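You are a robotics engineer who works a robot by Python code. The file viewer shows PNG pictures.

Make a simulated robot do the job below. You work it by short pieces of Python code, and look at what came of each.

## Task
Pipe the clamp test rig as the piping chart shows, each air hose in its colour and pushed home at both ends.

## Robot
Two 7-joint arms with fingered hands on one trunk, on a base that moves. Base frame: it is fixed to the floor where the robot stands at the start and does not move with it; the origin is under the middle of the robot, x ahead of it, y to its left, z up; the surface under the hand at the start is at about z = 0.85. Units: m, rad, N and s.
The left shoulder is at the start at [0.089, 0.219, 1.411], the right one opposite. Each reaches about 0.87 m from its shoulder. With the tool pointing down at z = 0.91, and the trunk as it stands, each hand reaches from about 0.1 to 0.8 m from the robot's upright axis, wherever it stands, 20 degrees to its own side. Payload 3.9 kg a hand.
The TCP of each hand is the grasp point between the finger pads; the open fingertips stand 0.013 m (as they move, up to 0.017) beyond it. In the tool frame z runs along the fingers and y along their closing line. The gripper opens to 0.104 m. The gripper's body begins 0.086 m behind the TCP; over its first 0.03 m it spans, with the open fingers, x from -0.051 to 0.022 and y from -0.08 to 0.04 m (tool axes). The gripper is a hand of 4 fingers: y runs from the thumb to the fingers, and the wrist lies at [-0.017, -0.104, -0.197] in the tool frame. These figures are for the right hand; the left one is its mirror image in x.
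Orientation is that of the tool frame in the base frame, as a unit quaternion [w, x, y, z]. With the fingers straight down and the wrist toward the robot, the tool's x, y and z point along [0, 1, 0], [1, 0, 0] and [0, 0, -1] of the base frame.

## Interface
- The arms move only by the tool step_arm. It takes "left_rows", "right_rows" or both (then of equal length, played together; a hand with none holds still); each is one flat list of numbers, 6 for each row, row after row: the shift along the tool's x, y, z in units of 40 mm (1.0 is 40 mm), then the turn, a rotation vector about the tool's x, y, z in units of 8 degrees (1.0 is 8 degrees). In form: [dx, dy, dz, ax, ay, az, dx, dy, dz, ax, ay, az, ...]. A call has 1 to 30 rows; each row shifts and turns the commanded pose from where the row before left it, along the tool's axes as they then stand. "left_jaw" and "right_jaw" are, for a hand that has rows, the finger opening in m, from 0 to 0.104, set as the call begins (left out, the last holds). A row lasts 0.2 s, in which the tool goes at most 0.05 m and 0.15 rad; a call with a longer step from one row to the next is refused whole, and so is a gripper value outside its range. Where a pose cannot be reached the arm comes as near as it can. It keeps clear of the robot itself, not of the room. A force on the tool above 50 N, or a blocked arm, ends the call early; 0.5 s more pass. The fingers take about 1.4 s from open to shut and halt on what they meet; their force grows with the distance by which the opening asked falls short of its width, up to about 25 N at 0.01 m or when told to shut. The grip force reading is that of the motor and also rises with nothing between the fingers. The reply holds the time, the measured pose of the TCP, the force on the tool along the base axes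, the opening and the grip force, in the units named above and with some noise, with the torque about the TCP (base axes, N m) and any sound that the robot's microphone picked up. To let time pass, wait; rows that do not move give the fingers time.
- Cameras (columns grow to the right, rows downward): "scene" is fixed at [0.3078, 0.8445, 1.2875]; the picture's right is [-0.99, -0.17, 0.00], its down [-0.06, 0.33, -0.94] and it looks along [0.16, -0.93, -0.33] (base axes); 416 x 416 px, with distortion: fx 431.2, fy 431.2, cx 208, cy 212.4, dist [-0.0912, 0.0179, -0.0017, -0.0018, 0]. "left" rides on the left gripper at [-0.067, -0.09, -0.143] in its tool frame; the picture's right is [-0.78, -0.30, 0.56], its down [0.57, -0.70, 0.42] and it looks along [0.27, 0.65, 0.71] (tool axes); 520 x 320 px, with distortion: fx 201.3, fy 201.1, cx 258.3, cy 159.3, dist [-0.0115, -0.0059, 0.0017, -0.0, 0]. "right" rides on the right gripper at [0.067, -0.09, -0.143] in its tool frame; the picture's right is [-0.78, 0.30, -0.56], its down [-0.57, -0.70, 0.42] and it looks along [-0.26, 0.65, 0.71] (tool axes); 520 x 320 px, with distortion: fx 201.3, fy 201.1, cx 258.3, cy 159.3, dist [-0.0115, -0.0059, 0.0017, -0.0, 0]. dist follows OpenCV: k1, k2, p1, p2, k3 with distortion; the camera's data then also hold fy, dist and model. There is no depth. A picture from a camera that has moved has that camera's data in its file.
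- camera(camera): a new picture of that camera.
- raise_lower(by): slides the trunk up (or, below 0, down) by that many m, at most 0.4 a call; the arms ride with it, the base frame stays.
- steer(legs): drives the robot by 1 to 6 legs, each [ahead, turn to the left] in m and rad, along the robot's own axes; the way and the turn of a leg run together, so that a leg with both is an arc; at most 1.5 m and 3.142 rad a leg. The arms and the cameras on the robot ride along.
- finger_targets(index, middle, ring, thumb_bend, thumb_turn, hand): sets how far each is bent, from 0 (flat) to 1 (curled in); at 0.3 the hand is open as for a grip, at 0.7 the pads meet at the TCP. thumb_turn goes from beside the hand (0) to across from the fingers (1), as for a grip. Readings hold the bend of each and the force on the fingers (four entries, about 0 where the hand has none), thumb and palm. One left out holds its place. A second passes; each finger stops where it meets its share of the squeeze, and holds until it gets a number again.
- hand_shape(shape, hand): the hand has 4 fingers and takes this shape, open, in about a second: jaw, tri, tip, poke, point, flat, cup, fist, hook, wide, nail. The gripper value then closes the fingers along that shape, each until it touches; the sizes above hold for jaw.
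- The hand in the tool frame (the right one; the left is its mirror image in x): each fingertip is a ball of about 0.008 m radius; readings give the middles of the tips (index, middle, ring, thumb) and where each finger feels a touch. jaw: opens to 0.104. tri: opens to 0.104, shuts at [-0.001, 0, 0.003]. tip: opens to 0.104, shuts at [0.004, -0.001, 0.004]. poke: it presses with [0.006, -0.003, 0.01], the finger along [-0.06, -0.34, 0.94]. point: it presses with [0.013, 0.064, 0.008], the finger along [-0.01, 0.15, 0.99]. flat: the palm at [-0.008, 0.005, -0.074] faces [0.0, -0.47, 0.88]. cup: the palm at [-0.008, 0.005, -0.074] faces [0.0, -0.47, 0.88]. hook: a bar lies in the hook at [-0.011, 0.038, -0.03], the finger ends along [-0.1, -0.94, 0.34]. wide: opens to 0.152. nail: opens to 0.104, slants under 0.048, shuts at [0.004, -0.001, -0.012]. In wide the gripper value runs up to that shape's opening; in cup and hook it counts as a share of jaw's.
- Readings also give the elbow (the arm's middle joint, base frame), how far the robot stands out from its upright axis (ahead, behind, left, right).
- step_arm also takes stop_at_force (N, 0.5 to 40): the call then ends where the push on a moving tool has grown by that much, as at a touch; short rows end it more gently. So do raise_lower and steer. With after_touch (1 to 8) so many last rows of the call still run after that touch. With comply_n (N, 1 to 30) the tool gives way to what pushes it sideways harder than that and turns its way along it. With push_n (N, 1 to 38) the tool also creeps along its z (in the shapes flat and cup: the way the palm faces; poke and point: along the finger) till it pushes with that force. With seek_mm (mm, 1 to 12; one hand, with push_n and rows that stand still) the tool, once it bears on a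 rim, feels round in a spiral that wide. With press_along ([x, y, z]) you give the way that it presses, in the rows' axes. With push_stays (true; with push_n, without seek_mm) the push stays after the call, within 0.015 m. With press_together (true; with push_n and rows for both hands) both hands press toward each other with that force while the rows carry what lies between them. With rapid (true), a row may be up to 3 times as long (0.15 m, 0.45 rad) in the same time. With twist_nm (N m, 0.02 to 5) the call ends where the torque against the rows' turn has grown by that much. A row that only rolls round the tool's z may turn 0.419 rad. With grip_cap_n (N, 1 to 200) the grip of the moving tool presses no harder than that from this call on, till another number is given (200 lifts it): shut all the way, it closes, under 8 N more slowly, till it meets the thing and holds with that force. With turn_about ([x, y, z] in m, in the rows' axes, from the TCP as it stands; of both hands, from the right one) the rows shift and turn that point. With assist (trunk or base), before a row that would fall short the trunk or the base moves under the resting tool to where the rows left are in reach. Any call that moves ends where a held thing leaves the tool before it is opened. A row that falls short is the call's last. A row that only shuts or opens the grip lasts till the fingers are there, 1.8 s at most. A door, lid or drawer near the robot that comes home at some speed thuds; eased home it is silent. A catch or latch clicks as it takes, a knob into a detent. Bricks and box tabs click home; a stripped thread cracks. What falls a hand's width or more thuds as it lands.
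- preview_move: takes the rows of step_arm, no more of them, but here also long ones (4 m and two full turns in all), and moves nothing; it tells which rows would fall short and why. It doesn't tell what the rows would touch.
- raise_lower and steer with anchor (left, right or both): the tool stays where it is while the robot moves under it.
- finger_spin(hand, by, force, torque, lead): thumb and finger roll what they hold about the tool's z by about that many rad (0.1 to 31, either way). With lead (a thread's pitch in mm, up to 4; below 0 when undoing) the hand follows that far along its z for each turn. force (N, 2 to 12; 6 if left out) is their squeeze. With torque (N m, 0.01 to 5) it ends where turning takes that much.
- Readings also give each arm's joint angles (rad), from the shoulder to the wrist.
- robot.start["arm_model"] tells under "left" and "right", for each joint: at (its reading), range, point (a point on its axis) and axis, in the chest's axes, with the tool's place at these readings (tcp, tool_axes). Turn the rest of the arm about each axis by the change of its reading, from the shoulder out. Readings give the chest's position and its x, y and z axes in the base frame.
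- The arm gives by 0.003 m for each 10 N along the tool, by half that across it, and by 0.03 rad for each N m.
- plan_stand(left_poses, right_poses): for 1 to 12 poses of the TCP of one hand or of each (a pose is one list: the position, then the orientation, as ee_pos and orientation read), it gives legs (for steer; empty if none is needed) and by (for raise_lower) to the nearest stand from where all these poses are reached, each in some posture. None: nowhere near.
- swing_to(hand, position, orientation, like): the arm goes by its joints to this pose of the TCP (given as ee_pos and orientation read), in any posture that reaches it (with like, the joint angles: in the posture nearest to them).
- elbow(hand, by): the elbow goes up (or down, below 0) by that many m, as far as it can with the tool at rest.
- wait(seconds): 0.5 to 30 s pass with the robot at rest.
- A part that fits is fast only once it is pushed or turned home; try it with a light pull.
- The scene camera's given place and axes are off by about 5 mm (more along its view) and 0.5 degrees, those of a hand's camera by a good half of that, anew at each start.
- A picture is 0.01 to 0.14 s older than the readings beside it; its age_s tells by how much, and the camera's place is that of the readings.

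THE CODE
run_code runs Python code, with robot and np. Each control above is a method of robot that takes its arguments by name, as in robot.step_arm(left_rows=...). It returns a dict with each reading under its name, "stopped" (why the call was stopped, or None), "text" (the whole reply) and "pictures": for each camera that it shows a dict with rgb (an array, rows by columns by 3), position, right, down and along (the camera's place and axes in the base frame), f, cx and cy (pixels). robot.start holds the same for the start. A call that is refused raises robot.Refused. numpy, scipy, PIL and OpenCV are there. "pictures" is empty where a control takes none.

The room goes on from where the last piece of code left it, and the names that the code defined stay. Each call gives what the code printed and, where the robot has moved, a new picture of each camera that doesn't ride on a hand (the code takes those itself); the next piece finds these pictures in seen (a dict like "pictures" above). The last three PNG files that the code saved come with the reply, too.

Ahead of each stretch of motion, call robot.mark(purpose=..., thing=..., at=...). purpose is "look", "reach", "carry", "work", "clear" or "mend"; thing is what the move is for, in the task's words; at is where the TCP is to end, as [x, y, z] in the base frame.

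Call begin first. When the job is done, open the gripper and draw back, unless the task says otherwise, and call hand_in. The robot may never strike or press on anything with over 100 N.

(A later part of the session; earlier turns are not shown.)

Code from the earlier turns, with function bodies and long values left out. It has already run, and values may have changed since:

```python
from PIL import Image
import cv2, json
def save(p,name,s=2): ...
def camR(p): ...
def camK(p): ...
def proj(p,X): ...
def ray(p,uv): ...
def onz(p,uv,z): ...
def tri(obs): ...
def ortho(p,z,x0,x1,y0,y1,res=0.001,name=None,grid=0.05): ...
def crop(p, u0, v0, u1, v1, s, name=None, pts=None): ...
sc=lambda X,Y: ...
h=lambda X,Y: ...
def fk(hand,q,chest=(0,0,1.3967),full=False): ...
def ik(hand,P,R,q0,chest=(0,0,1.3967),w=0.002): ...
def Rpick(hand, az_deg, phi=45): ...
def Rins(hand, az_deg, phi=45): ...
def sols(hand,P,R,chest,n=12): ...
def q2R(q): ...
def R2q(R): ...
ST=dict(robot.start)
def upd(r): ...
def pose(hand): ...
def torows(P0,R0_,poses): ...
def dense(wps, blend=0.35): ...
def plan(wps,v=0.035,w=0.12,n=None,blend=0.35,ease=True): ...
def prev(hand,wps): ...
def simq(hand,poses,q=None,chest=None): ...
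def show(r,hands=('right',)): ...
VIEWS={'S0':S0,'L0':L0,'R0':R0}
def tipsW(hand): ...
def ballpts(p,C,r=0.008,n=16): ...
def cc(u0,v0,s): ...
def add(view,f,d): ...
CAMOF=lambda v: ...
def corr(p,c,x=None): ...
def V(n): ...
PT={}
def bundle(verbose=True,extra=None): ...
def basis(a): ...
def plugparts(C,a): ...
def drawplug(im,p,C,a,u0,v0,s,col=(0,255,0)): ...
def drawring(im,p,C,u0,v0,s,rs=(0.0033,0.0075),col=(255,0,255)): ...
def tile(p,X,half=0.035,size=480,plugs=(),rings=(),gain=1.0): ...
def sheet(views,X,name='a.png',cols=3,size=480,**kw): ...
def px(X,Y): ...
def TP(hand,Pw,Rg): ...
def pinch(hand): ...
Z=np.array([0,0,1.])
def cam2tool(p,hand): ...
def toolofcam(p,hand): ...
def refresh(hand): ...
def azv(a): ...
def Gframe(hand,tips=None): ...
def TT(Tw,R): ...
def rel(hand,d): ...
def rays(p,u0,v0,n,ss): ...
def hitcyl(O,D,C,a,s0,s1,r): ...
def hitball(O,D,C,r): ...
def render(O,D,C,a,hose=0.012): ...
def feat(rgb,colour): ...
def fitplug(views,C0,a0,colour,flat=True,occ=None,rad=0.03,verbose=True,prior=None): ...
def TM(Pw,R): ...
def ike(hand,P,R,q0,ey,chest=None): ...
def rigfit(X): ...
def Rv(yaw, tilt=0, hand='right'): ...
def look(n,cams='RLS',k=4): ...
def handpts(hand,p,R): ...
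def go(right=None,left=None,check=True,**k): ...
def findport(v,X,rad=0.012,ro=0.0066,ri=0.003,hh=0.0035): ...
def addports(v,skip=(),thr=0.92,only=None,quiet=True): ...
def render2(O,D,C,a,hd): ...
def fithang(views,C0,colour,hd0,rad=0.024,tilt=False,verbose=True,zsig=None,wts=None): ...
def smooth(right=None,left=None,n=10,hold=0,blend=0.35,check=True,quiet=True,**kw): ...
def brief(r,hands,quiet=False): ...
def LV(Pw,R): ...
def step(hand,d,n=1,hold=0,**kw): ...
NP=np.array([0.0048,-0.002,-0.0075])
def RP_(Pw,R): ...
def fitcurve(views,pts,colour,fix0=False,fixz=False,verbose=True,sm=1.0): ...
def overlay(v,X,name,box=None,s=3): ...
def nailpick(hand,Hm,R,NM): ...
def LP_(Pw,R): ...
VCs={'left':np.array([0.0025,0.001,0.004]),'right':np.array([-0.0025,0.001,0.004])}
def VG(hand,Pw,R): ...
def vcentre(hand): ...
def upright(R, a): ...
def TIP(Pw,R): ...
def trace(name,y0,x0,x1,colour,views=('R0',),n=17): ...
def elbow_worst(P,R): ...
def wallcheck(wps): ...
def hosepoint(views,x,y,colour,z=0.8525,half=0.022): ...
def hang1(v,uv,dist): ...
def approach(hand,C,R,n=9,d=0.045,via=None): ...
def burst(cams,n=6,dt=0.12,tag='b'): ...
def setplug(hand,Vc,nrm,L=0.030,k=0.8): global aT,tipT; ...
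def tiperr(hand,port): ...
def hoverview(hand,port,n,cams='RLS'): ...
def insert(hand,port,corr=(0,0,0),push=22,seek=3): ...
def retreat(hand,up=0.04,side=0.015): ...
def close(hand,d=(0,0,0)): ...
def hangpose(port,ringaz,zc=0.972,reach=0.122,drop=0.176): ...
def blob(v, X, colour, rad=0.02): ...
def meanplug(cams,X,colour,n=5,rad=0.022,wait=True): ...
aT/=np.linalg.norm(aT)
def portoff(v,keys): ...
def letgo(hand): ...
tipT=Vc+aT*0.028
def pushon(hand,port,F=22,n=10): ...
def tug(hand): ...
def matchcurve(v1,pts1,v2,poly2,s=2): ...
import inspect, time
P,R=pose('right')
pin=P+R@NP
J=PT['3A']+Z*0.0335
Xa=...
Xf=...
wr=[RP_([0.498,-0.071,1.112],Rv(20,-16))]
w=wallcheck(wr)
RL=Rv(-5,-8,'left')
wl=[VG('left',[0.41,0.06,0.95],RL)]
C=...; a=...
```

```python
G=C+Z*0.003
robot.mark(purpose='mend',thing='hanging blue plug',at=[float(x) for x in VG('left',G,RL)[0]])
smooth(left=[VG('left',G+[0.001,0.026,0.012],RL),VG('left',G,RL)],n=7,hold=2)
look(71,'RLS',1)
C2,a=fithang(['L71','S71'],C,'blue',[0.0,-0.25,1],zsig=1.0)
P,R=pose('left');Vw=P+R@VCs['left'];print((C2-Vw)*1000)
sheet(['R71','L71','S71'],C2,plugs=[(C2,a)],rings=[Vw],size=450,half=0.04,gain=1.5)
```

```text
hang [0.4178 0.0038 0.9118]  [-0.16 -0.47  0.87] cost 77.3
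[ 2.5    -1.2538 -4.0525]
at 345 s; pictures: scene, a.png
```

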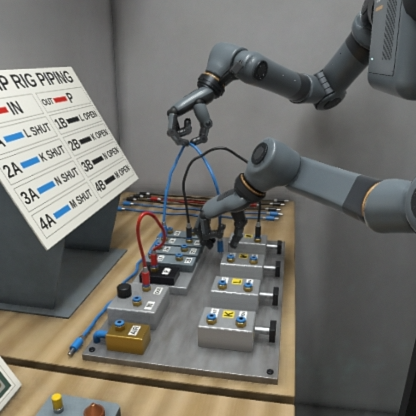

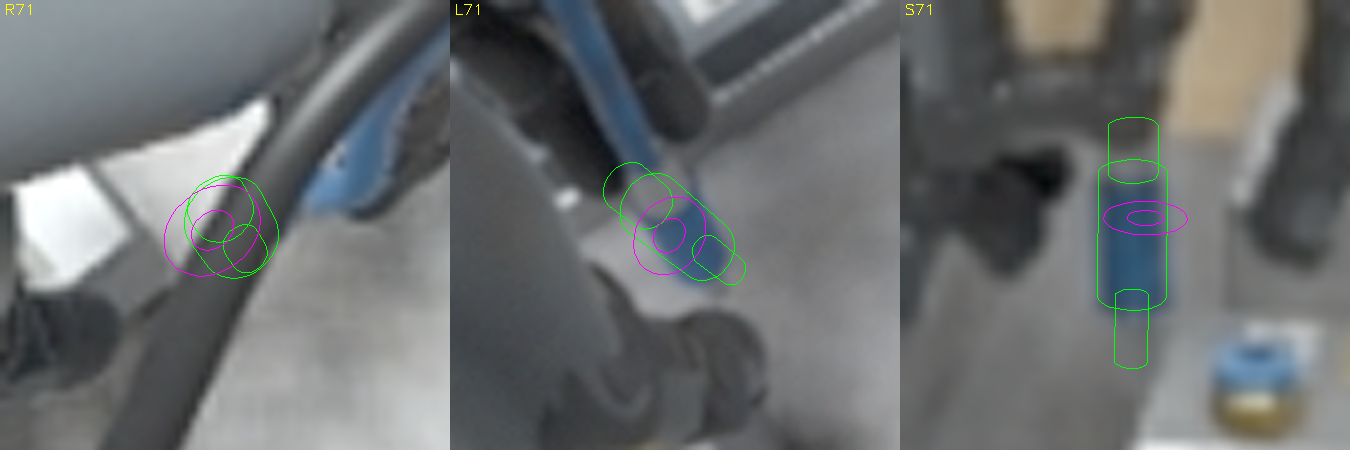

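```python
Vc,nrm=close('left',(1.5,-1.0,-2.0));setplug('left',Vc,nrm,L=0.028,k=0.9)
look(72,'RLS',2);P,R=pose('left');Cw=P+R@(tipT-aT*0.025);print(Cw,R@aT)
sheet(['R72','L72','S72'],Cw,plugs=[(Cw,R@aT)],size=450,half=0.03,gain=1.7)
```

```text
350.0 left [0.4164, 0.0032, 0.9164] F [0.7, 0.0, 0.6] open 0.0044 grip 25.1 ff [10.6, 10.9, 0.0, 0.1, 21.8, 0.0]
  V [0.0006 0.0006 0.0032] normal [-0.0129 -0.1197  0.9927]
[0.4156 0.0019 0.9105] [-0.1155 -0.1285 -0.985 ]
at 350 s; pictures: scene, a.png
```

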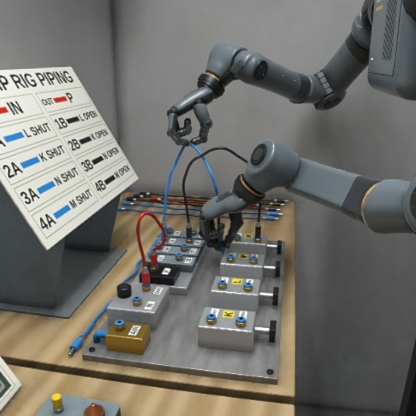

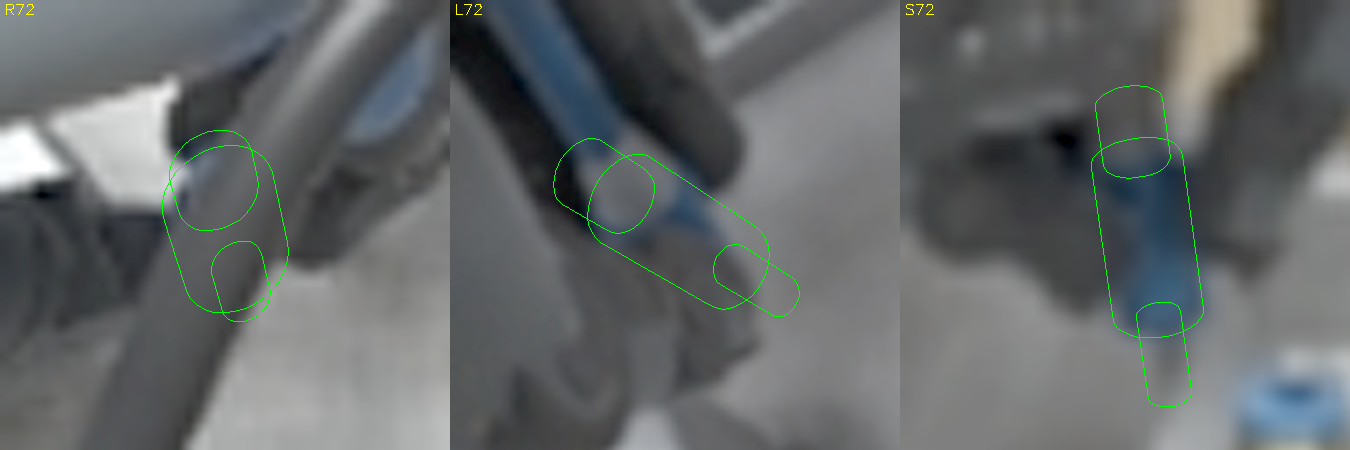

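```python
Ru=upright(Rv(-30,0,'left'),aT);P,R=pose('left');t0=P+R@tipT
Rm=upright(Rv(-15,0,'left'),aT)
wl=[TIP([t0[0]-0.004,t0[1]-0.004,0.932],Rm),TIP(PT['NS']+Z*0.008,Ru)]
wr=[RP_([0.488,-0.085,1.088],Rv(55,0))];print(wallcheck(wr))
robot.mark(purpose='mend',thing='blue plug carried to N SHUT',at=[float(x) for x in wl[-1][0]])
smooth(left=wl,right=wr,n=12,hold=1)
hoverview('left','NS',73)
```

```text
worst elbow y -0.458 wrist y -0.181 reach 0.375 0.395
-0.45764691323261764
  ELBOW near wall 0.512
tip-port mm [-0.6  0.2  8.6]
at 353 s; pictures: scene, a.png
```

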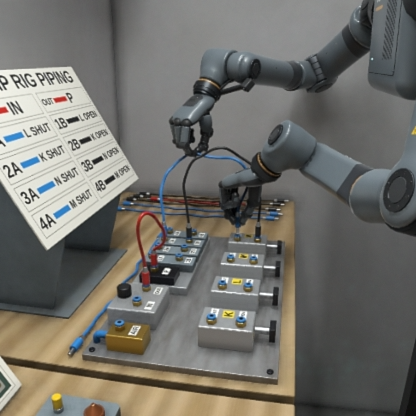

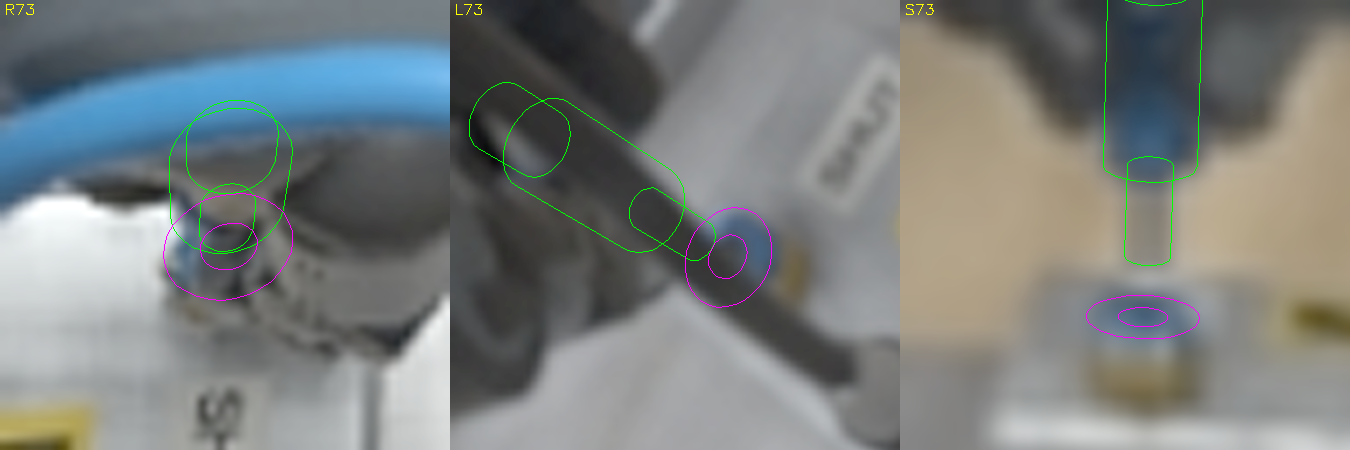

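```python
save(VIEWS['R73'],'a.png',2);save(VIEWS['L73'],'b.png',2);crop(VIEWS['S73'],160,110,310,270,6,'c.png');
```

```text
at 353 s; pictures: a.png, b.png, c.png
```

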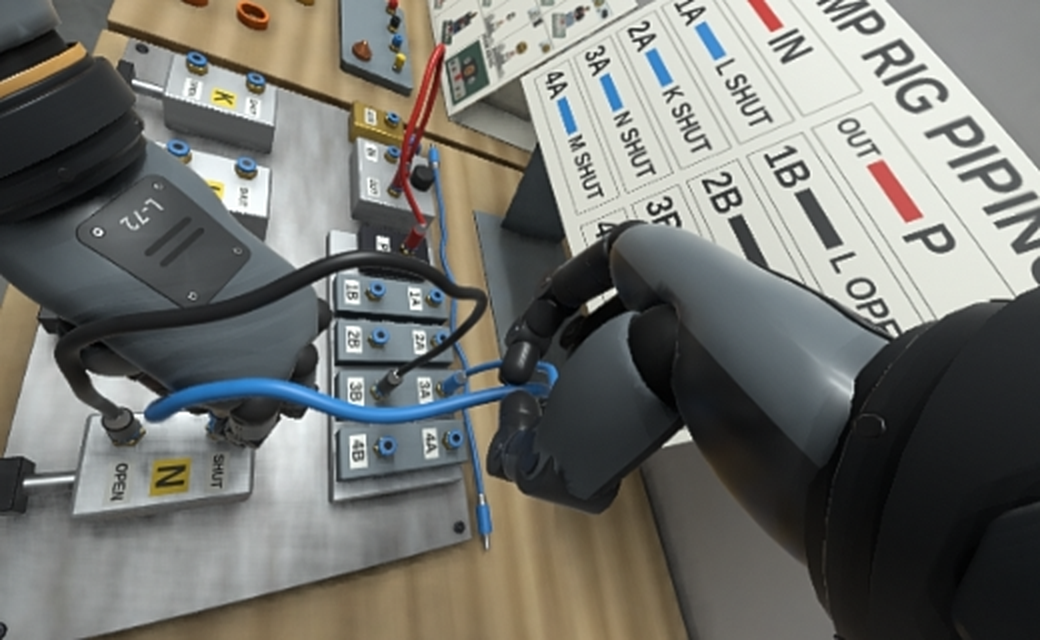

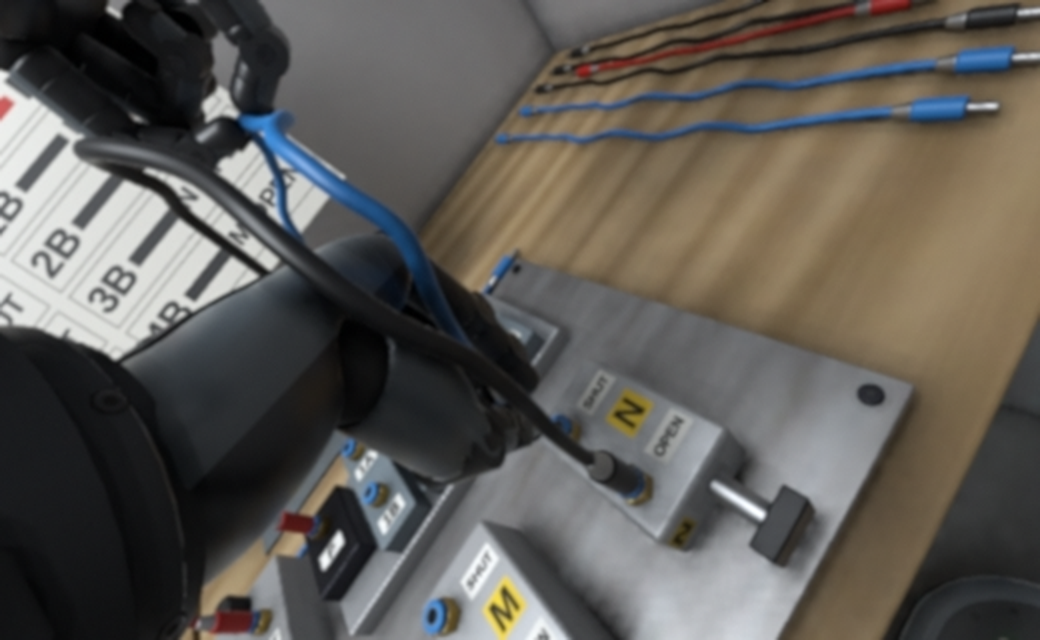

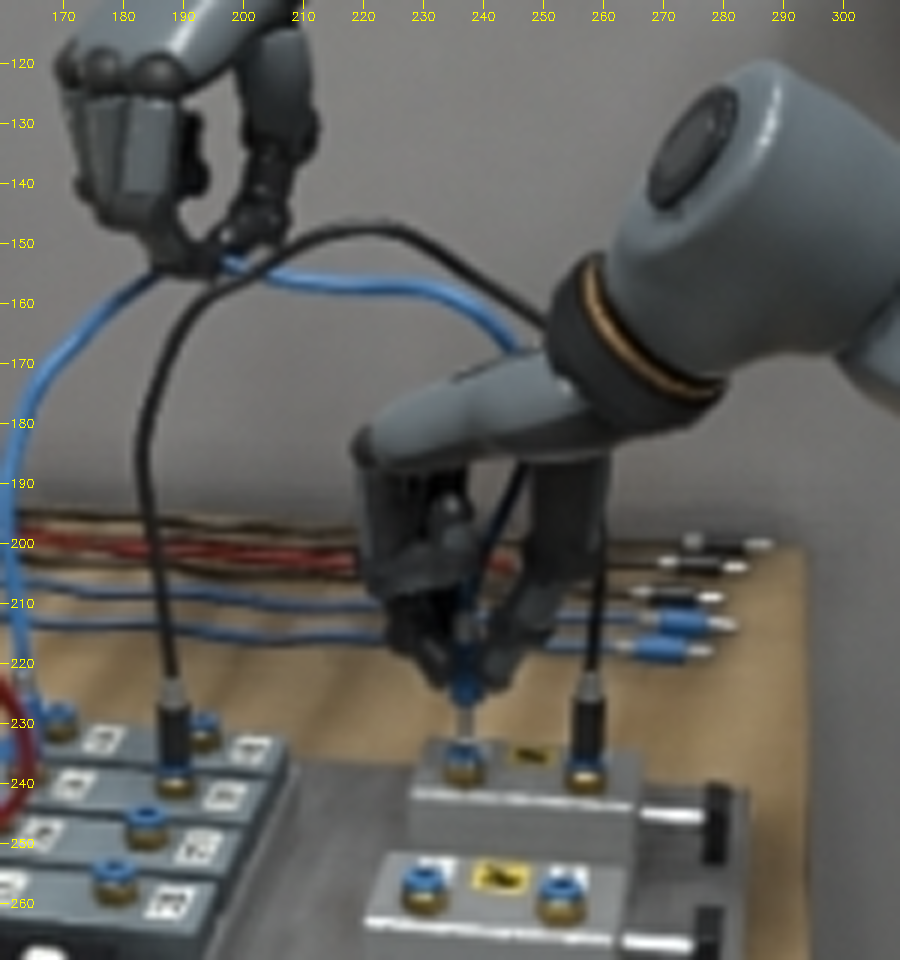

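```python
def fz(r,hand): return r.get(hand+'_mean force',r[hand+'_force'])[2]
def seat(hand,port,corr=(0,0,0),purpose='work'):
    robot.mark(purpose=purpose,thing='plug pushed home in '+port,at=[float(x) for x in pose(hand)[0]-Z*(tiperr(hand,port)[2]+0.013)])
    e=tiperr(hand,port)+np.array(corr)*0.001;d=-e;d[2]=min(0,0.001-e[2])
    if np.linalg.norm(d)>0.0006:
        P,R=pose(hand);v=R.T@d/0.04;upd(robot.step_arm(**{hand+'_rows':[float(v[0]),float(v[1]),float(v[2]),0,0,0]}))
    ok=pushon(hand,port,F=10,n=3)
    if ok: return True
    if tiperr(hand,port)[2]>-0.004: print('  on the rim');return False
    return pushon(hand,port,F=27,n=6)
ok=seat('left','NS',corr=(0.5,0,0),purpose='mend');print(ok)
```

```text
ELBOW near wall 0.512
  356.2 left [0.386, -0.0511, 0.9462] F [-3.0, 0.8, 9.2] open 0.0001 grip 25.0 ff [18.4, 15.2, 0.0, 0.1, 24.9, 0.0]
  dt 0.8 tip-port mm [-2.4 -0.9 -0.5]
  on the rim
False
at 356 s; pictures: scene
```

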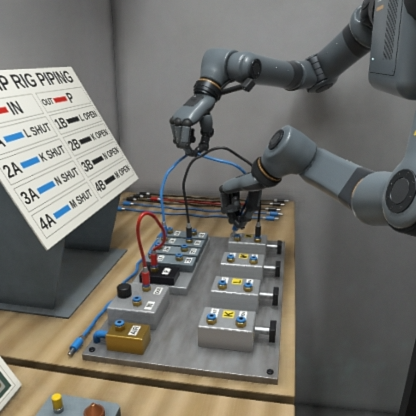

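```python
hoverview('left','NS',74);print(ST['left_fingertips'],vcentre('left'),Vc)
```

```text
tip-port mm [-2.  -0.1 -5.5]
[[-0.0074, 0.0091, 0.0064], [0.0109, -0.0071, 0.0003], [0.0298, -0.0031, -0.0652], [0.0012, -0.0089, 0.0017]] [0.0046 0.004  0.0025] [0.0006 0.0006 0.0032]
at 357 s; pictures: a.png
```

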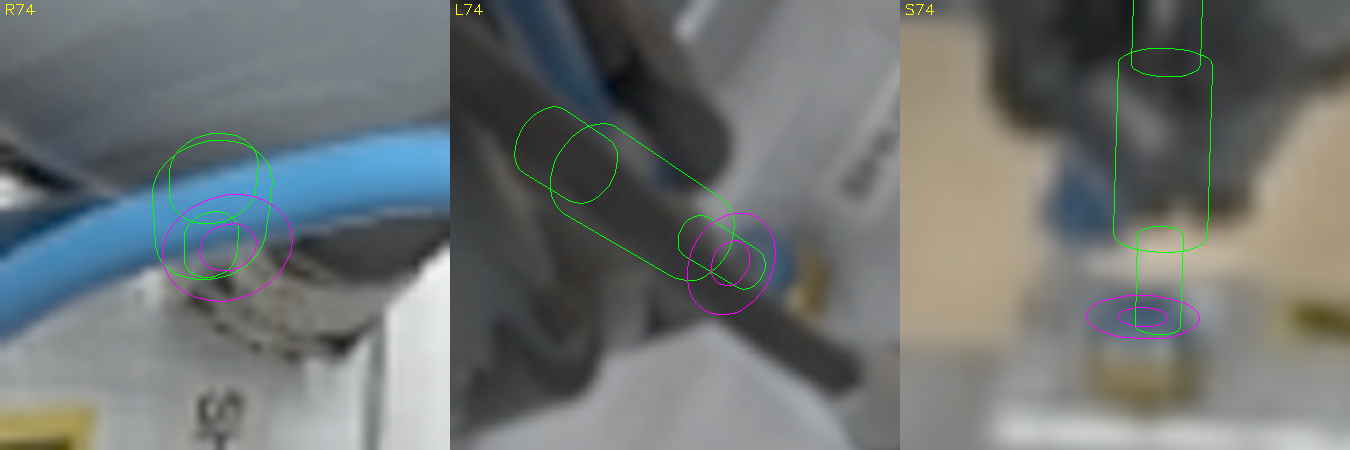

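```python
look(75,'RLS',4);P,R=pose('left');Cw=P+R@np.array([0,0,0.006])
sheet(['R75','L75','S75'],Cw,size=600,half=0.045,gain=2.0)
r=robot.camera(camera='scene');print([l for l in r['text'].split('\n') if l.startswith('left_')]);print(P,R)
```

```text
[]
[ 0.3838 -0.0503  0.9404] [[ 0.4951  0.864   0.0917]
 [ 0.8688 -0.4923 -0.0531]
 [-0.0008  0.106  -0.9944]]
at 357 s; pictures: a.png
```

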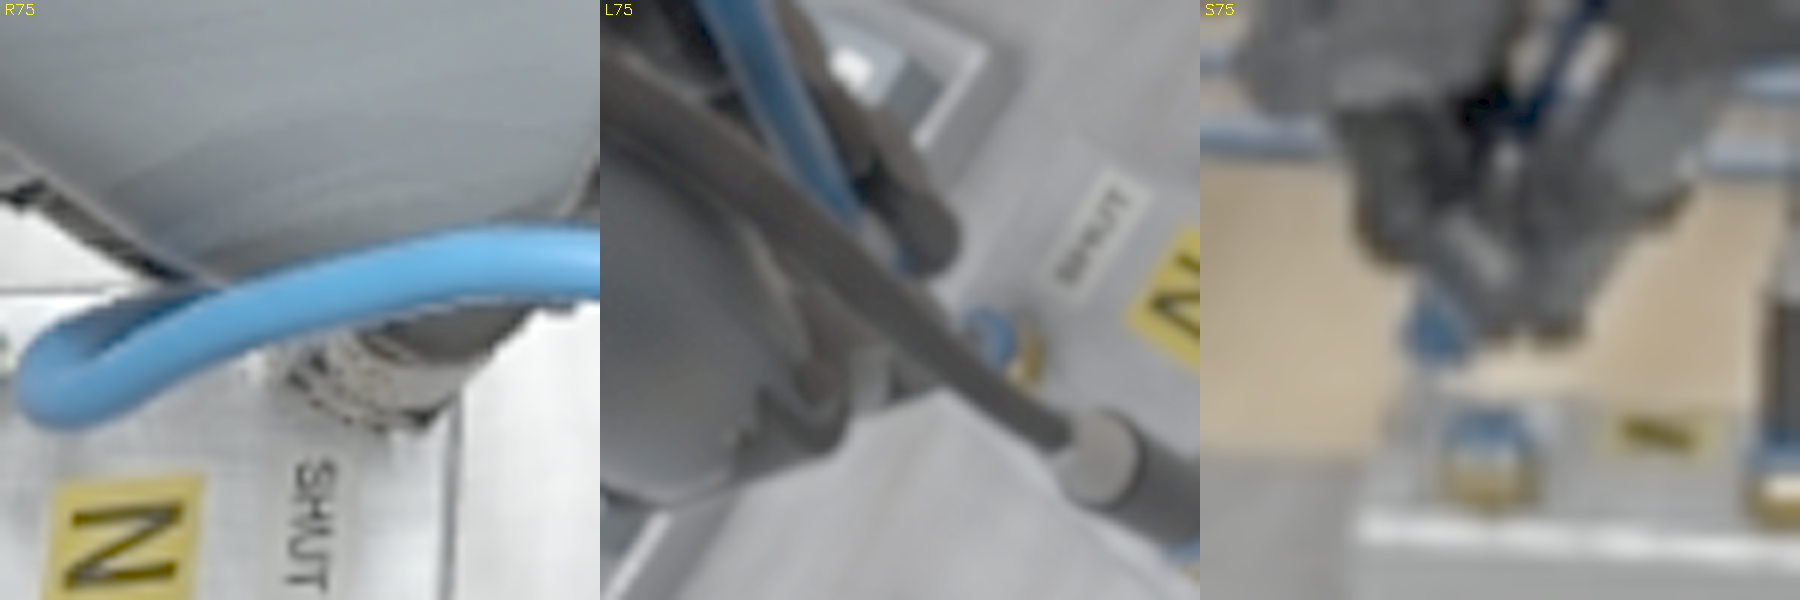

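```python
RL=Rv(-12,1,'left');P,R=refresh('left')
wl=[(P+[0.006,0.012,0.006],R),VG('left',[0.420,-0.004,0.938],RL),VG('left',[0.416,0.003,0.916],RL)]
wr=[RP_([0.498,-0.071,1.112],Rv(20,-16))]
robot.mark(purpose='mend',thing='blue plug gripped anew',at=[float(x) for x in wl[-1][0]])
smooth(left=wl,right=wr,n=12,hold=0,quiet=False)
r=upd(robot.step_arm(left_rows=[0]*6*4,left_jaw=0.032));brief(r,('left',))
look(76,'RLS',1)
C,a=fithang(['L76','S76'],[0.416,0.004,0.912],'blue',[0.0,-0.25,1],tilt=True)
P,R=pose('left');Vw=P+R@VCs['left'];print((C-Vw)*1000)
sheet(['R76','L76','S76'],C,plugs=[(C,a)],rings=[Vw],size=500,half=0.04,gain=1.6)
```

```text
359.8 right [0.5006, -0.0722, 1.103] F [0.8, 0.3, 0.0] open 0.0 grip 4.7 ff [0.0, 0.1, 0.1, 0.0, 0.0, 0.0]
  359.8 left [0.417, -0.0001, 0.9199] F [0.3, 0.5, -0.6] open 0.0001 grip 17.0 ff [17.9, 18.3, 0.0, 0.1, 15.9, 0.0]
  362.7 left [0.417, -0.0001, 0.9199] F [-0.6, 0.3, -0.6] open 0.0316 grip 0.0 ff [29.2, 29.8, 0.0, 0.0, 0.0, 0.0]
hang [0.4878 0.0576 0.9159] [ 0.6759  0.3302 -0.6589] [0.79 0.33 0.51] cost 63.4
[69.2592 55.382  -0.0512]
at 363 s; pictures: scene, a.png
```

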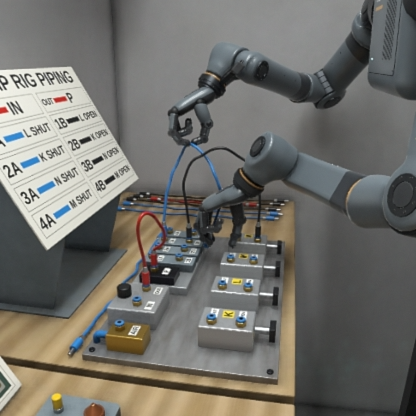

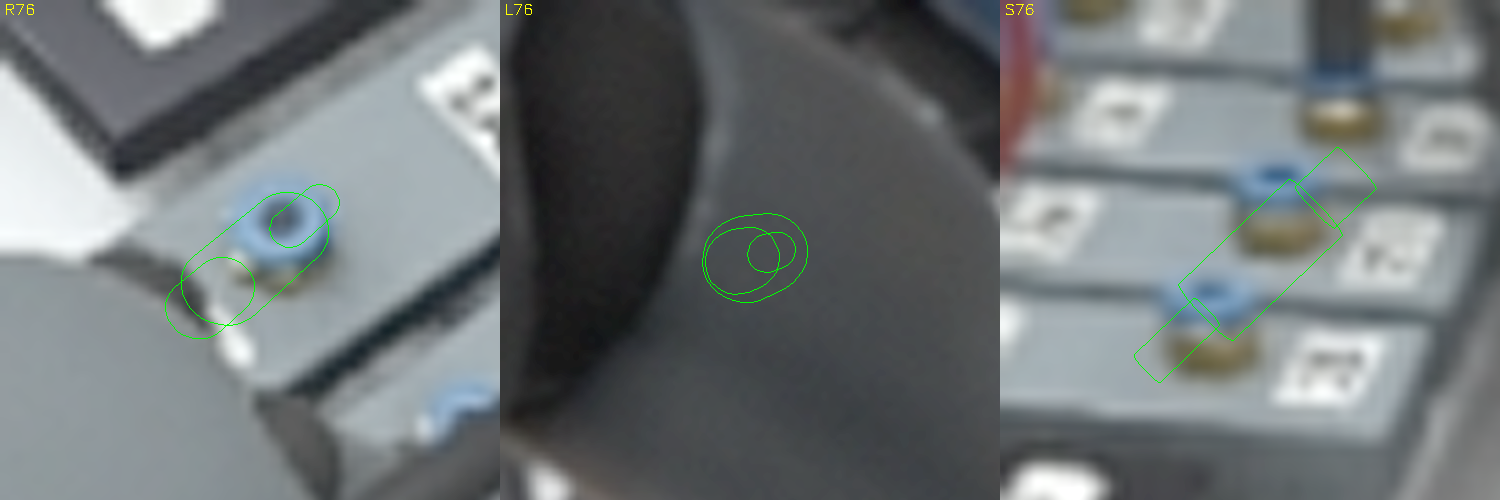

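```python
look(76,'RLS',4);P,R=pose('left');print(ST['left_fingertips'],ST['left_bend'],{k:v for k,v in ST.items() if 'touch' in k})
Cw=P+R@np.array([0,0.022,0.0])
sheet(['R76','L76','S76'],Cw,size=600,half=0.05,gain=2.0)
print(r['text'])
```

```text
[[-0.0092, 0.0254, 0.0044], [0.0108, 0.0214, 0.0033], [0.0302, -0.0067, -0.0532], [-0.0003, -0.0251, 0.0026]] [0.57, 0.6, 0.95, 0.58, 1.0] {'right_touch': [[0.0006, 0.0049, 0.0031], [-0.0083, 0.0069, 0.0037], None, [-0.0013, -0.0054, 0.0035]], 'left_touch': [[-0.0041, 0.0305, 0.0067], [0.0076, 0.0275, 0.0043], None, None], 'the right tool went since the first touch': [-0.0011, 0.0004, -0.0104], 'the left tool went since the first touch': [-0.0002, 0.003, -0.0045]}
t: 362.7
left_ee_pos: [0.417, -0.0001, 0.9199]
left_orientation: [-0.005, 0.779, 0.627, 0.007]
left_force: [-0.6, 0.3, -0.6]
left_mean force: [0.07, 0.13, -0.14]
left_wrist_torque: [-0.03, 0.01, 0.0]
left_opening: 0.0316
left_grasp_force: 0.0
left_shape: tri
left_bend: [0.57, 0.6, 0.95, 0.58, 1.0]
left_finger forces: [29.2, 29.8, 0.0, 0.0, 0.0, 0.0]
left_fingertips: [[-0.0092, 0.0254, 0.0044], [0.0108, 0.0214, 0.0033], [0.0302, -0.0067, -0.0532], [-0.0003, -0.0251, 0.0026]]
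left_touch: [[-0.0041, 0.0305, 0.0067], [0.0076, 0.0275, 0.0043], -, -]
left_joint angles: [0.103, 0.421, -1.077, 1.862, -0.269, -1.169, 1.026]
left_elbow: [0.1147, 0.3172, 1.1261]
right_ee_pos: [0.5006, -0.0724, 1.103]
right_orientation: [-0.112, 0.565, 0.814, 0.078]
right_force: [0.4, 0.7, -2.2]
right_mean force: [0.26, 0.07, -0.76]
right_wrist_torque: [0.03, 0.02, 0.02]
right_opening: 0.0
right_grasp_force: 5.5
right_shape: nail
right_bend: [0.76, 1.0, 1.0, 0.5, 1.0]
right_finger forces: [0.1, 0.0, 0.0, 0.0, 0.0, 0.0]
right_fingertips: [[0.0078, 0.0057, -0.0119], [-0.0107, -0.002, -0.0555], [-0.0301, -0.0057, -0.0628], [-0.0006, -0.013, -0.0116]]
right_joint angles: [0.34, 0.834, -0.667, 2.229, 0.658, -1.147, 0.798]
right_elbow: [0.189, -0.4187, 1.214]
left joints allow a turn about the tool's z of: [2.618, -1.047]
trunk travel left (down, up): [-0.851, 0.089]
robot x, y, heading: [0.0032, 0.0, 0.002]
stands out: [0.558, 0.235, 0.386, 0.495]
chest position: [0.0006, -0.0001, 1.3974]
chest axes: [[1.0, 0.0, -0.0002], [0.0, 1.0, 0.0], [0.0002, 0.0, 1.0]]
at 363 s; pictures: a.png
```

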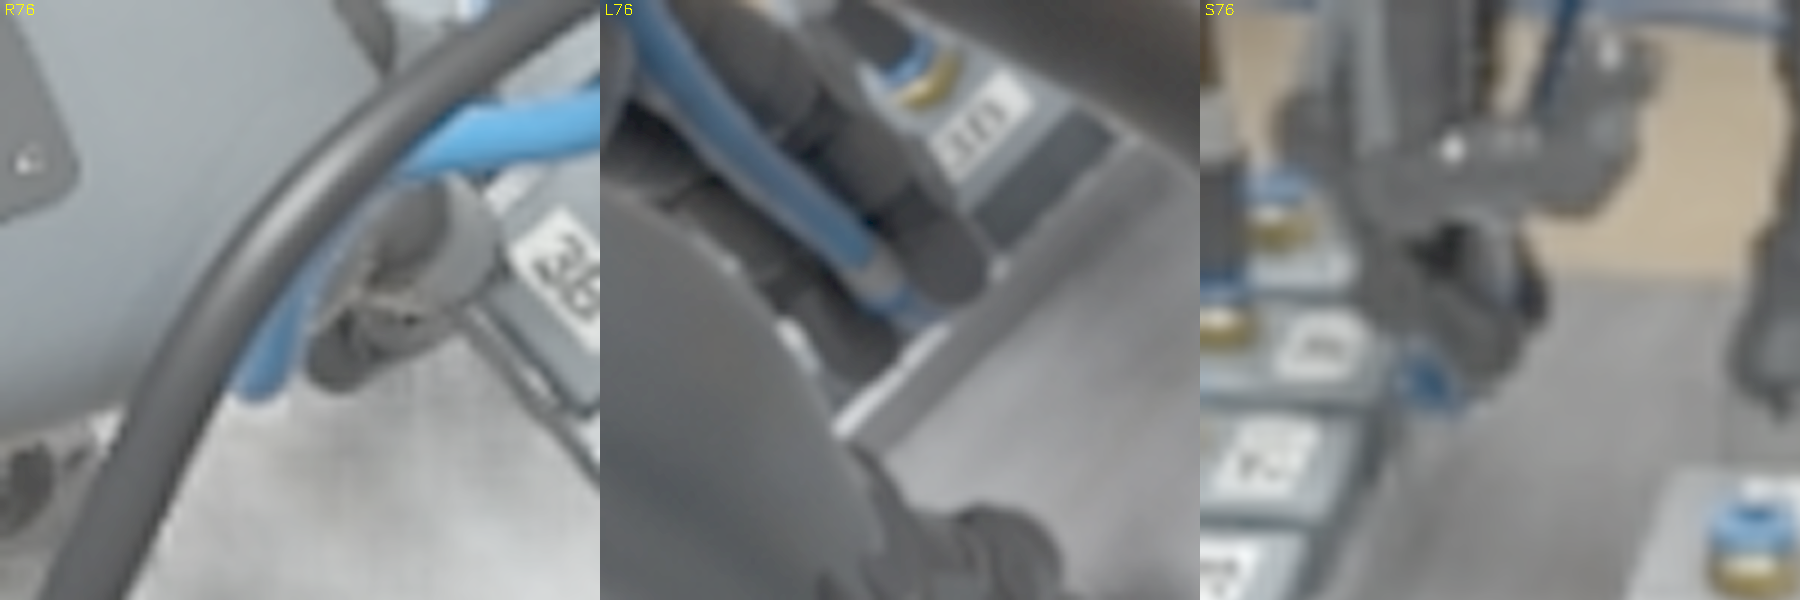

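```python
robot.mark(purpose='mend',thing='blue plug freed from between the fingers',at=[float(x) for x in pose('left')[0]])
r=upd(robot.finger_targets(middle=0.8,hand='left'));brief(r,('left',));print(r['left_fingertips'],r['left_bend'])
look(77,'RLS',1);P,R=pose('left');Cw=P+R@np.array([0,0.008,0.004])
sheet(['R77','L77','S77'],Cw,size=600,half=0.05,gain=2.0)
```

```text
364.0 left [0.4171, -0.0001, 0.9199] F [-0.1, -0.1, 0.2] open 0.0303 grip 18.1 ff [17.5, 17.7, 0.0, 0.0, 0.0, 0.1]
[[-0.0097, 0.0201, 0.0031], [0.0109, 0.0111, 0.0053], [0.0302, -0.0067, -0.0532], [-0.0003, -0.0251, 0.0026]] [0.61, 0.67, 0.95, 0.6, 1.0]
at 364 s; pictures: scene, a.png
```

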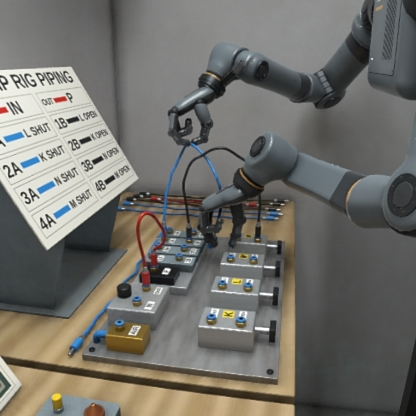

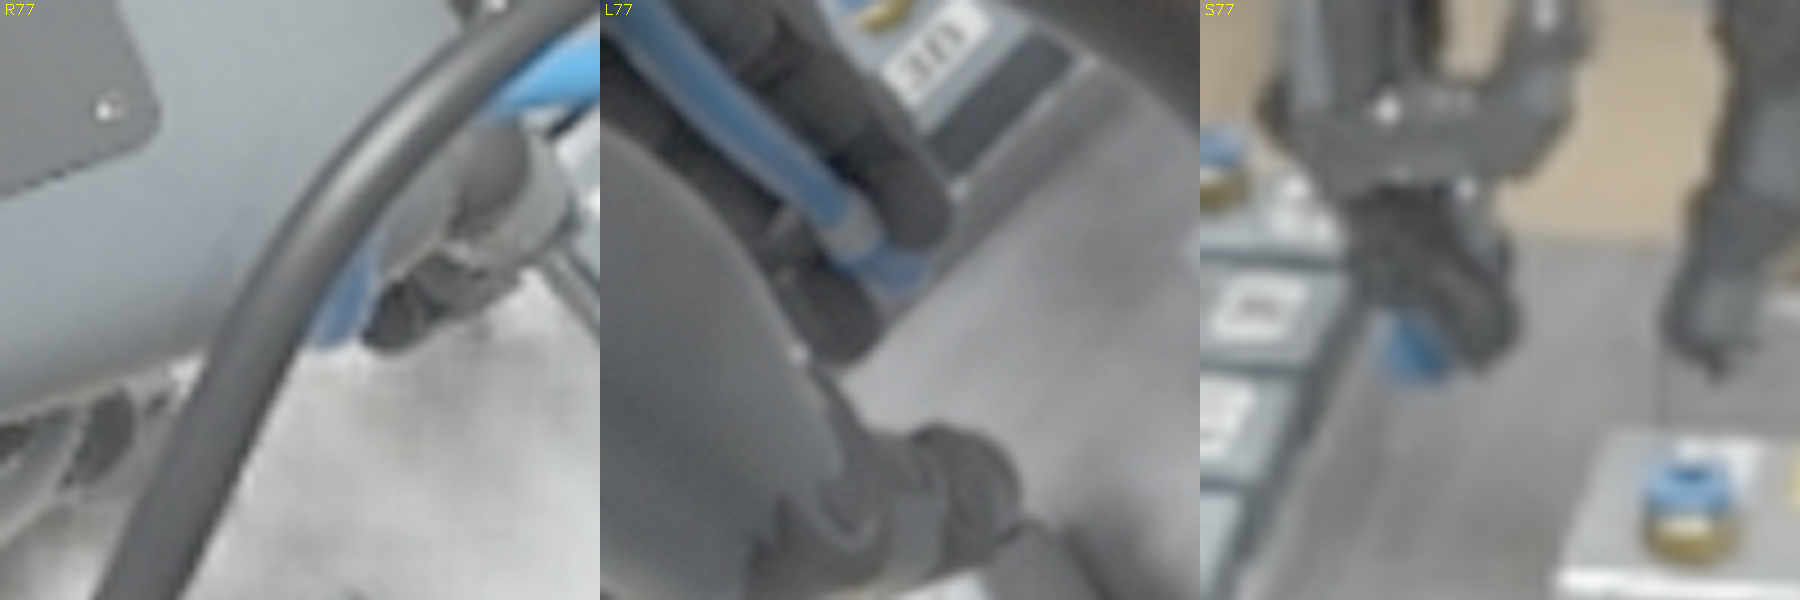

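```python
r=upd(robot.finger_targets(index=0.42,middle=0.8,hand='left'));brief(r,('left',));print(r['left_fingertips'],r['left_bend'])
look(78,'RLS',1);P,R=pose('left');Cw=P+R@np.array([0,0.008,0.004])
sheet(['R78','L78','S78'],Cw,size=600,half=0.05,gain=2.0)
```

```text
365.1 left [0.4171, -0.0002, 0.92] F [0.2, 0.8, -0.7] open 0.0552 grip 0.0 ff [0.1, 0.1, 0.0, 0.0, 0.1, 0.0]
[[-0.0112, 0.0443, 0.0039], [0.0116, -0.0037, -0.0016], [0.0302, -0.0067, -0.0532], [-0.0003, -0.0251, 0.0026]] [0.42, 0.74, 0.95, 0.59, 1.0]
at 365 s; pictures: scene, a.png
```

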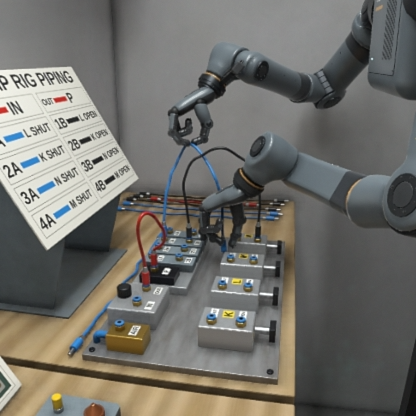

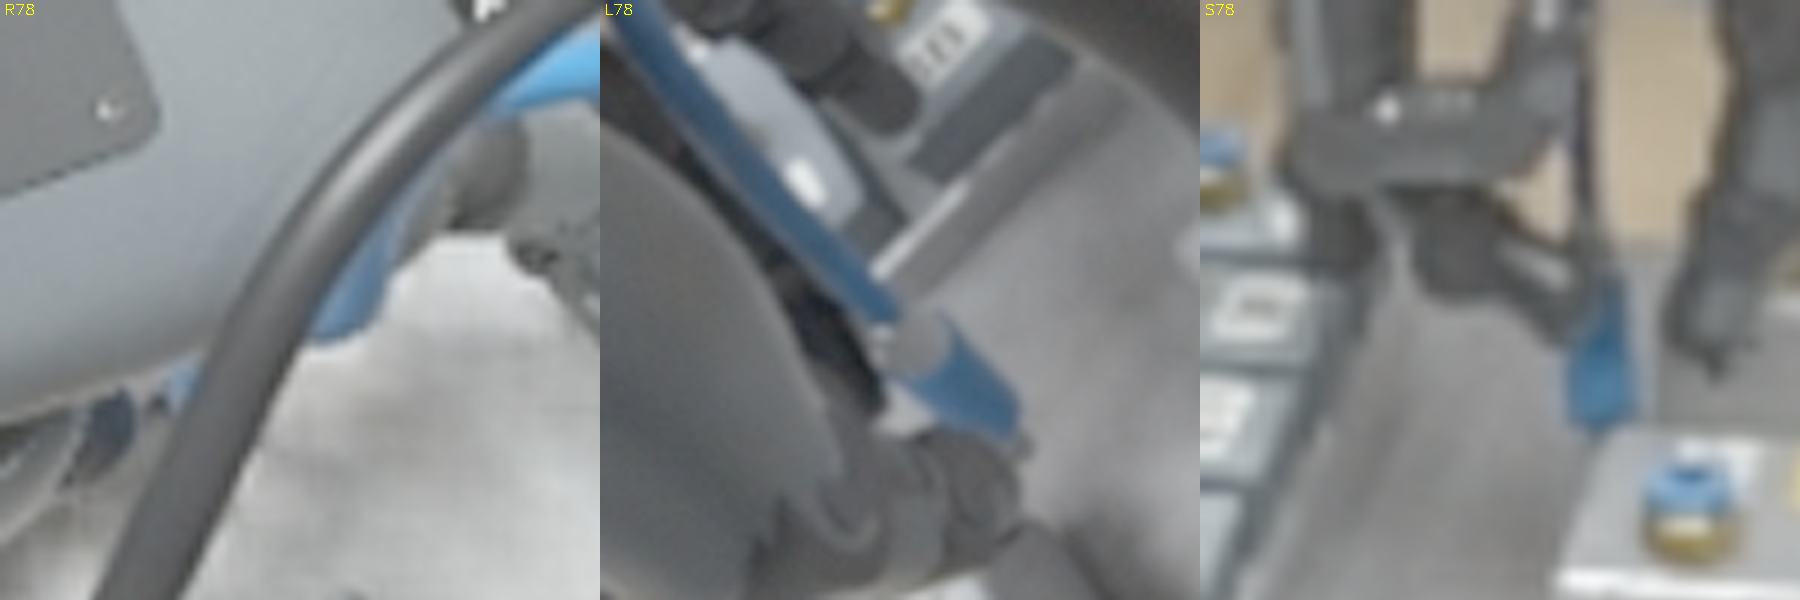

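```python
r=upd(robot.step_arm(left_rows=[0]*6*5,left_jaw=0.032));brief(r,('left',));print(r['left_fingertips'],r['left_shape'])
look(79,'RLS',1)
C,a=fithang(['L79','S79'],[0.416,0.004,0.912],'blue',[0.0,-0.25,1],tilt=True)
P,R=refresh('left');Vw=P+R@VCs['left'];print((C-Vw)*1000,R.T@a)
sheet(['R79','L79','S79'],Vw,plugs=[(C,a)],rings=[Vw],size=600,half=0.04,gain=1.6)
```

```text
366.4 left [0.4171, -0.0001, 0.92] F [0.2, 0.1, -0.9] open 0.0322 grip 0.2 ff [0.1, 0.1, 0.0, 0.0, 0.0, 0.0]
[[-0.0094, 0.0268, 0.0039], [0.0104, 0.0223, 0.0038], [0.0298, -0.0063, -0.0554], [0.0004, -0.021, 0.0029]] tri
hang [ 0.4125 -0.0002  0.9105] [-0.0501  0.1709 -0.984 ] [-0.   -0.26  0.97] cost 52.5
[-5.4064 -1.6661 -7.5101] [ 0.1387 -0.0864  0.9866]
at 366 s; pictures: scene, a.png
```

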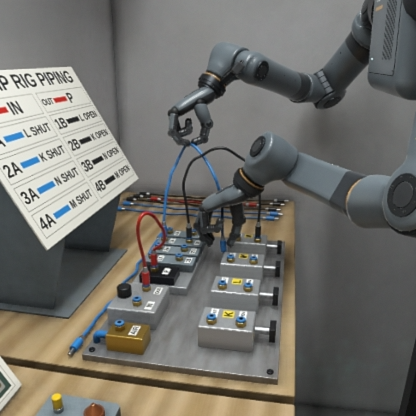

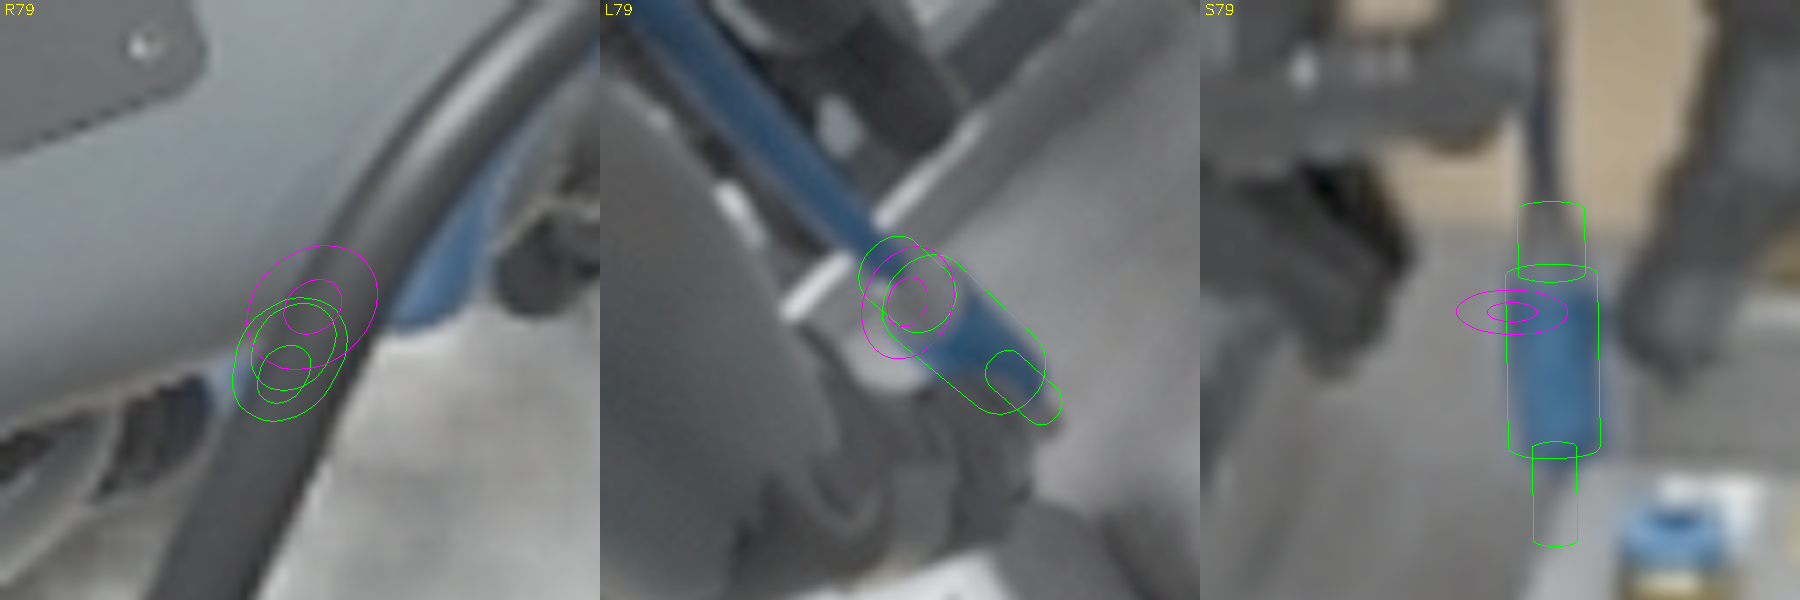

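```python
Vc,nrm=close('left',(-4.0,-2.5,-5.0));setplug('left',Vc,nrm,L=0.028,k=0.9);print(ST['left_fingertips'],ST['left_touch'])
look(80,'RLS',4);P,R=pose('left');Cw=P+R@(tipT-aT*0.025);print(Cw,R@aT)
sheet(['L80','S80'],Cw,plugs=[(Cw,R@aT)],size=700,half=0.03,gain=2.0,name='a.png');sheet(['L80','S80'],Cw,size=700,half=0.03,gain=2.0,name='b.png')
```

```text
369.0 left [0.4135, -0.0017, 0.9157] F [-0.3, 0.4, 0.3] open 0.0013 grip 19.6 ff [15.7, 0.1, 0.0, 0.0, 22.7, 0.0]
  V [0.0015 0.0029 0.0017] normal [ 0.1094 -0.1722  0.979 ]
Traceback (most recent call last):
  File "code119", line 1, in <module>
    Vc,nrm=close('left',(-4.0,-2.5,-5.0));setplug('left',Vc,nrm,L=0.028,k=0.9);print(ST['left_fingertips'],ST['left_touch'])
           ~~~~~^^^^^^^^^^^^^^^^^^^^^^^^^
  File "code69", line 8, in close
    assert min(ff[0],ff[1])>2 and ff[4]>5,'poor grip'
           ^^^^^^^^^^^^^^^^^^^^^^^^^^^^^^
AssertionError: poor grip
at 369 s; pictures: scene
```

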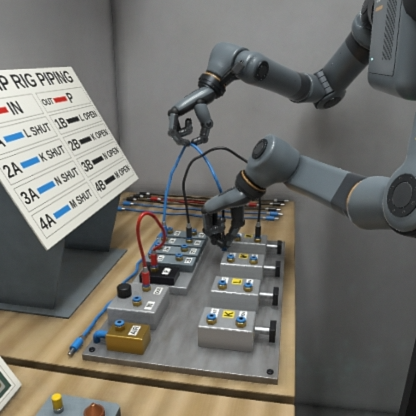

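```python
print(ST['left_fingertips'],ST['left_touch'],ST['left_bend'])
look(80,'RLS',4);P,R=pose('left');Cw=P+R@np.array([0,0,0.006])
sheet(['R80','L80','S80'],Cw,size=600,half=0.03,gain=2.0,name='a.png')
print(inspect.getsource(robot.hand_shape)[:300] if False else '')
```

```text
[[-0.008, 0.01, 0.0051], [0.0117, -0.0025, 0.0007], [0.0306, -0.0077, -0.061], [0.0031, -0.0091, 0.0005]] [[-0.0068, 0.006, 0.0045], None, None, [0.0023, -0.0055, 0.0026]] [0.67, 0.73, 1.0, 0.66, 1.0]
at 369 s; pictures: a.png
```

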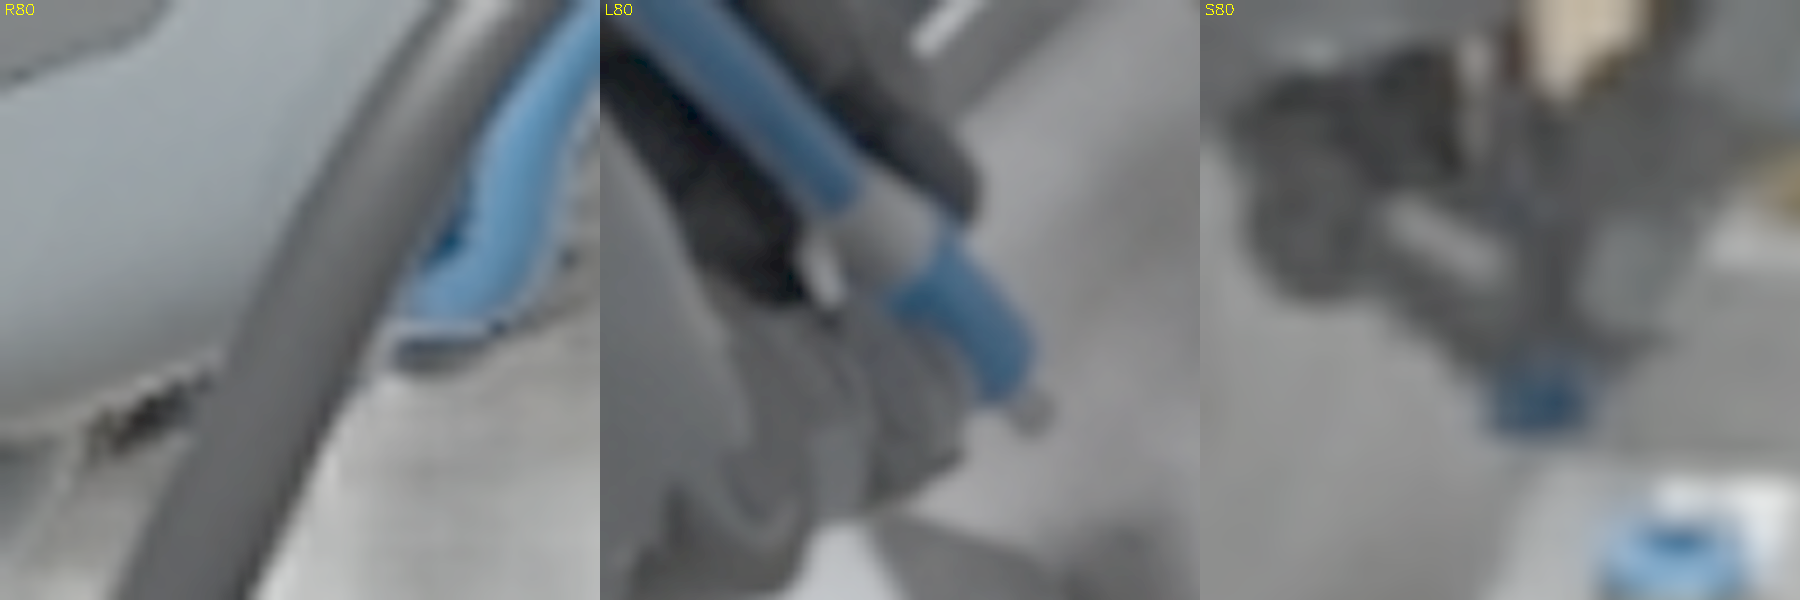

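```python
ks=[k for k in VIEWS if k[0]=='L' and k[1:].isdigit() and int(k[1:])>=36]
ims=[]
for k in ks:
    p=VIEWS[k];im=cv2.resize(p['rgb'][165:235,215:285],None,fx=3,fy=3,interpolation=cv2.INTER_CUBIC);im=(255*(im/255.)**(1/1.7)).astype(np.uint8).copy()
    cv2.putText(im,k,(4,14),0,0.5,(255,255,0),1);ims.append(im)
while len(ims)%8: ims.append(np.zeros_like(ims[0]))
Image.fromarray(np.vstack([np.hstack(ims[i:i+8]) for i in range(0,len(ims),8)])).save('a.png');print(ks,proj(V('L80'),pose('left')[0]))
```

```text
['L36', 'L37', 'L38', 'L39', 'L41', 'L42', 'L43', 'L44', 'L45', 'L46', 'L47', 'L48', 'L49', 'L50', 'L51', 'L52', 'L53', 'L54', 'L55', 'L56', 'L57', 'L58', 'L59', 'L60', 'L61', 'L62', 'L63', 'L64', 'L65', 'L66', 'L67', 'L68', 'L69', 'L70', 'L71', 'L72', 'L73', 'L74', 'L75', 'L76', 'L77', 'L78', 'L79', 'L80'] [[256.3627 199.9475]]
at 369 s; pictures: a.png
```

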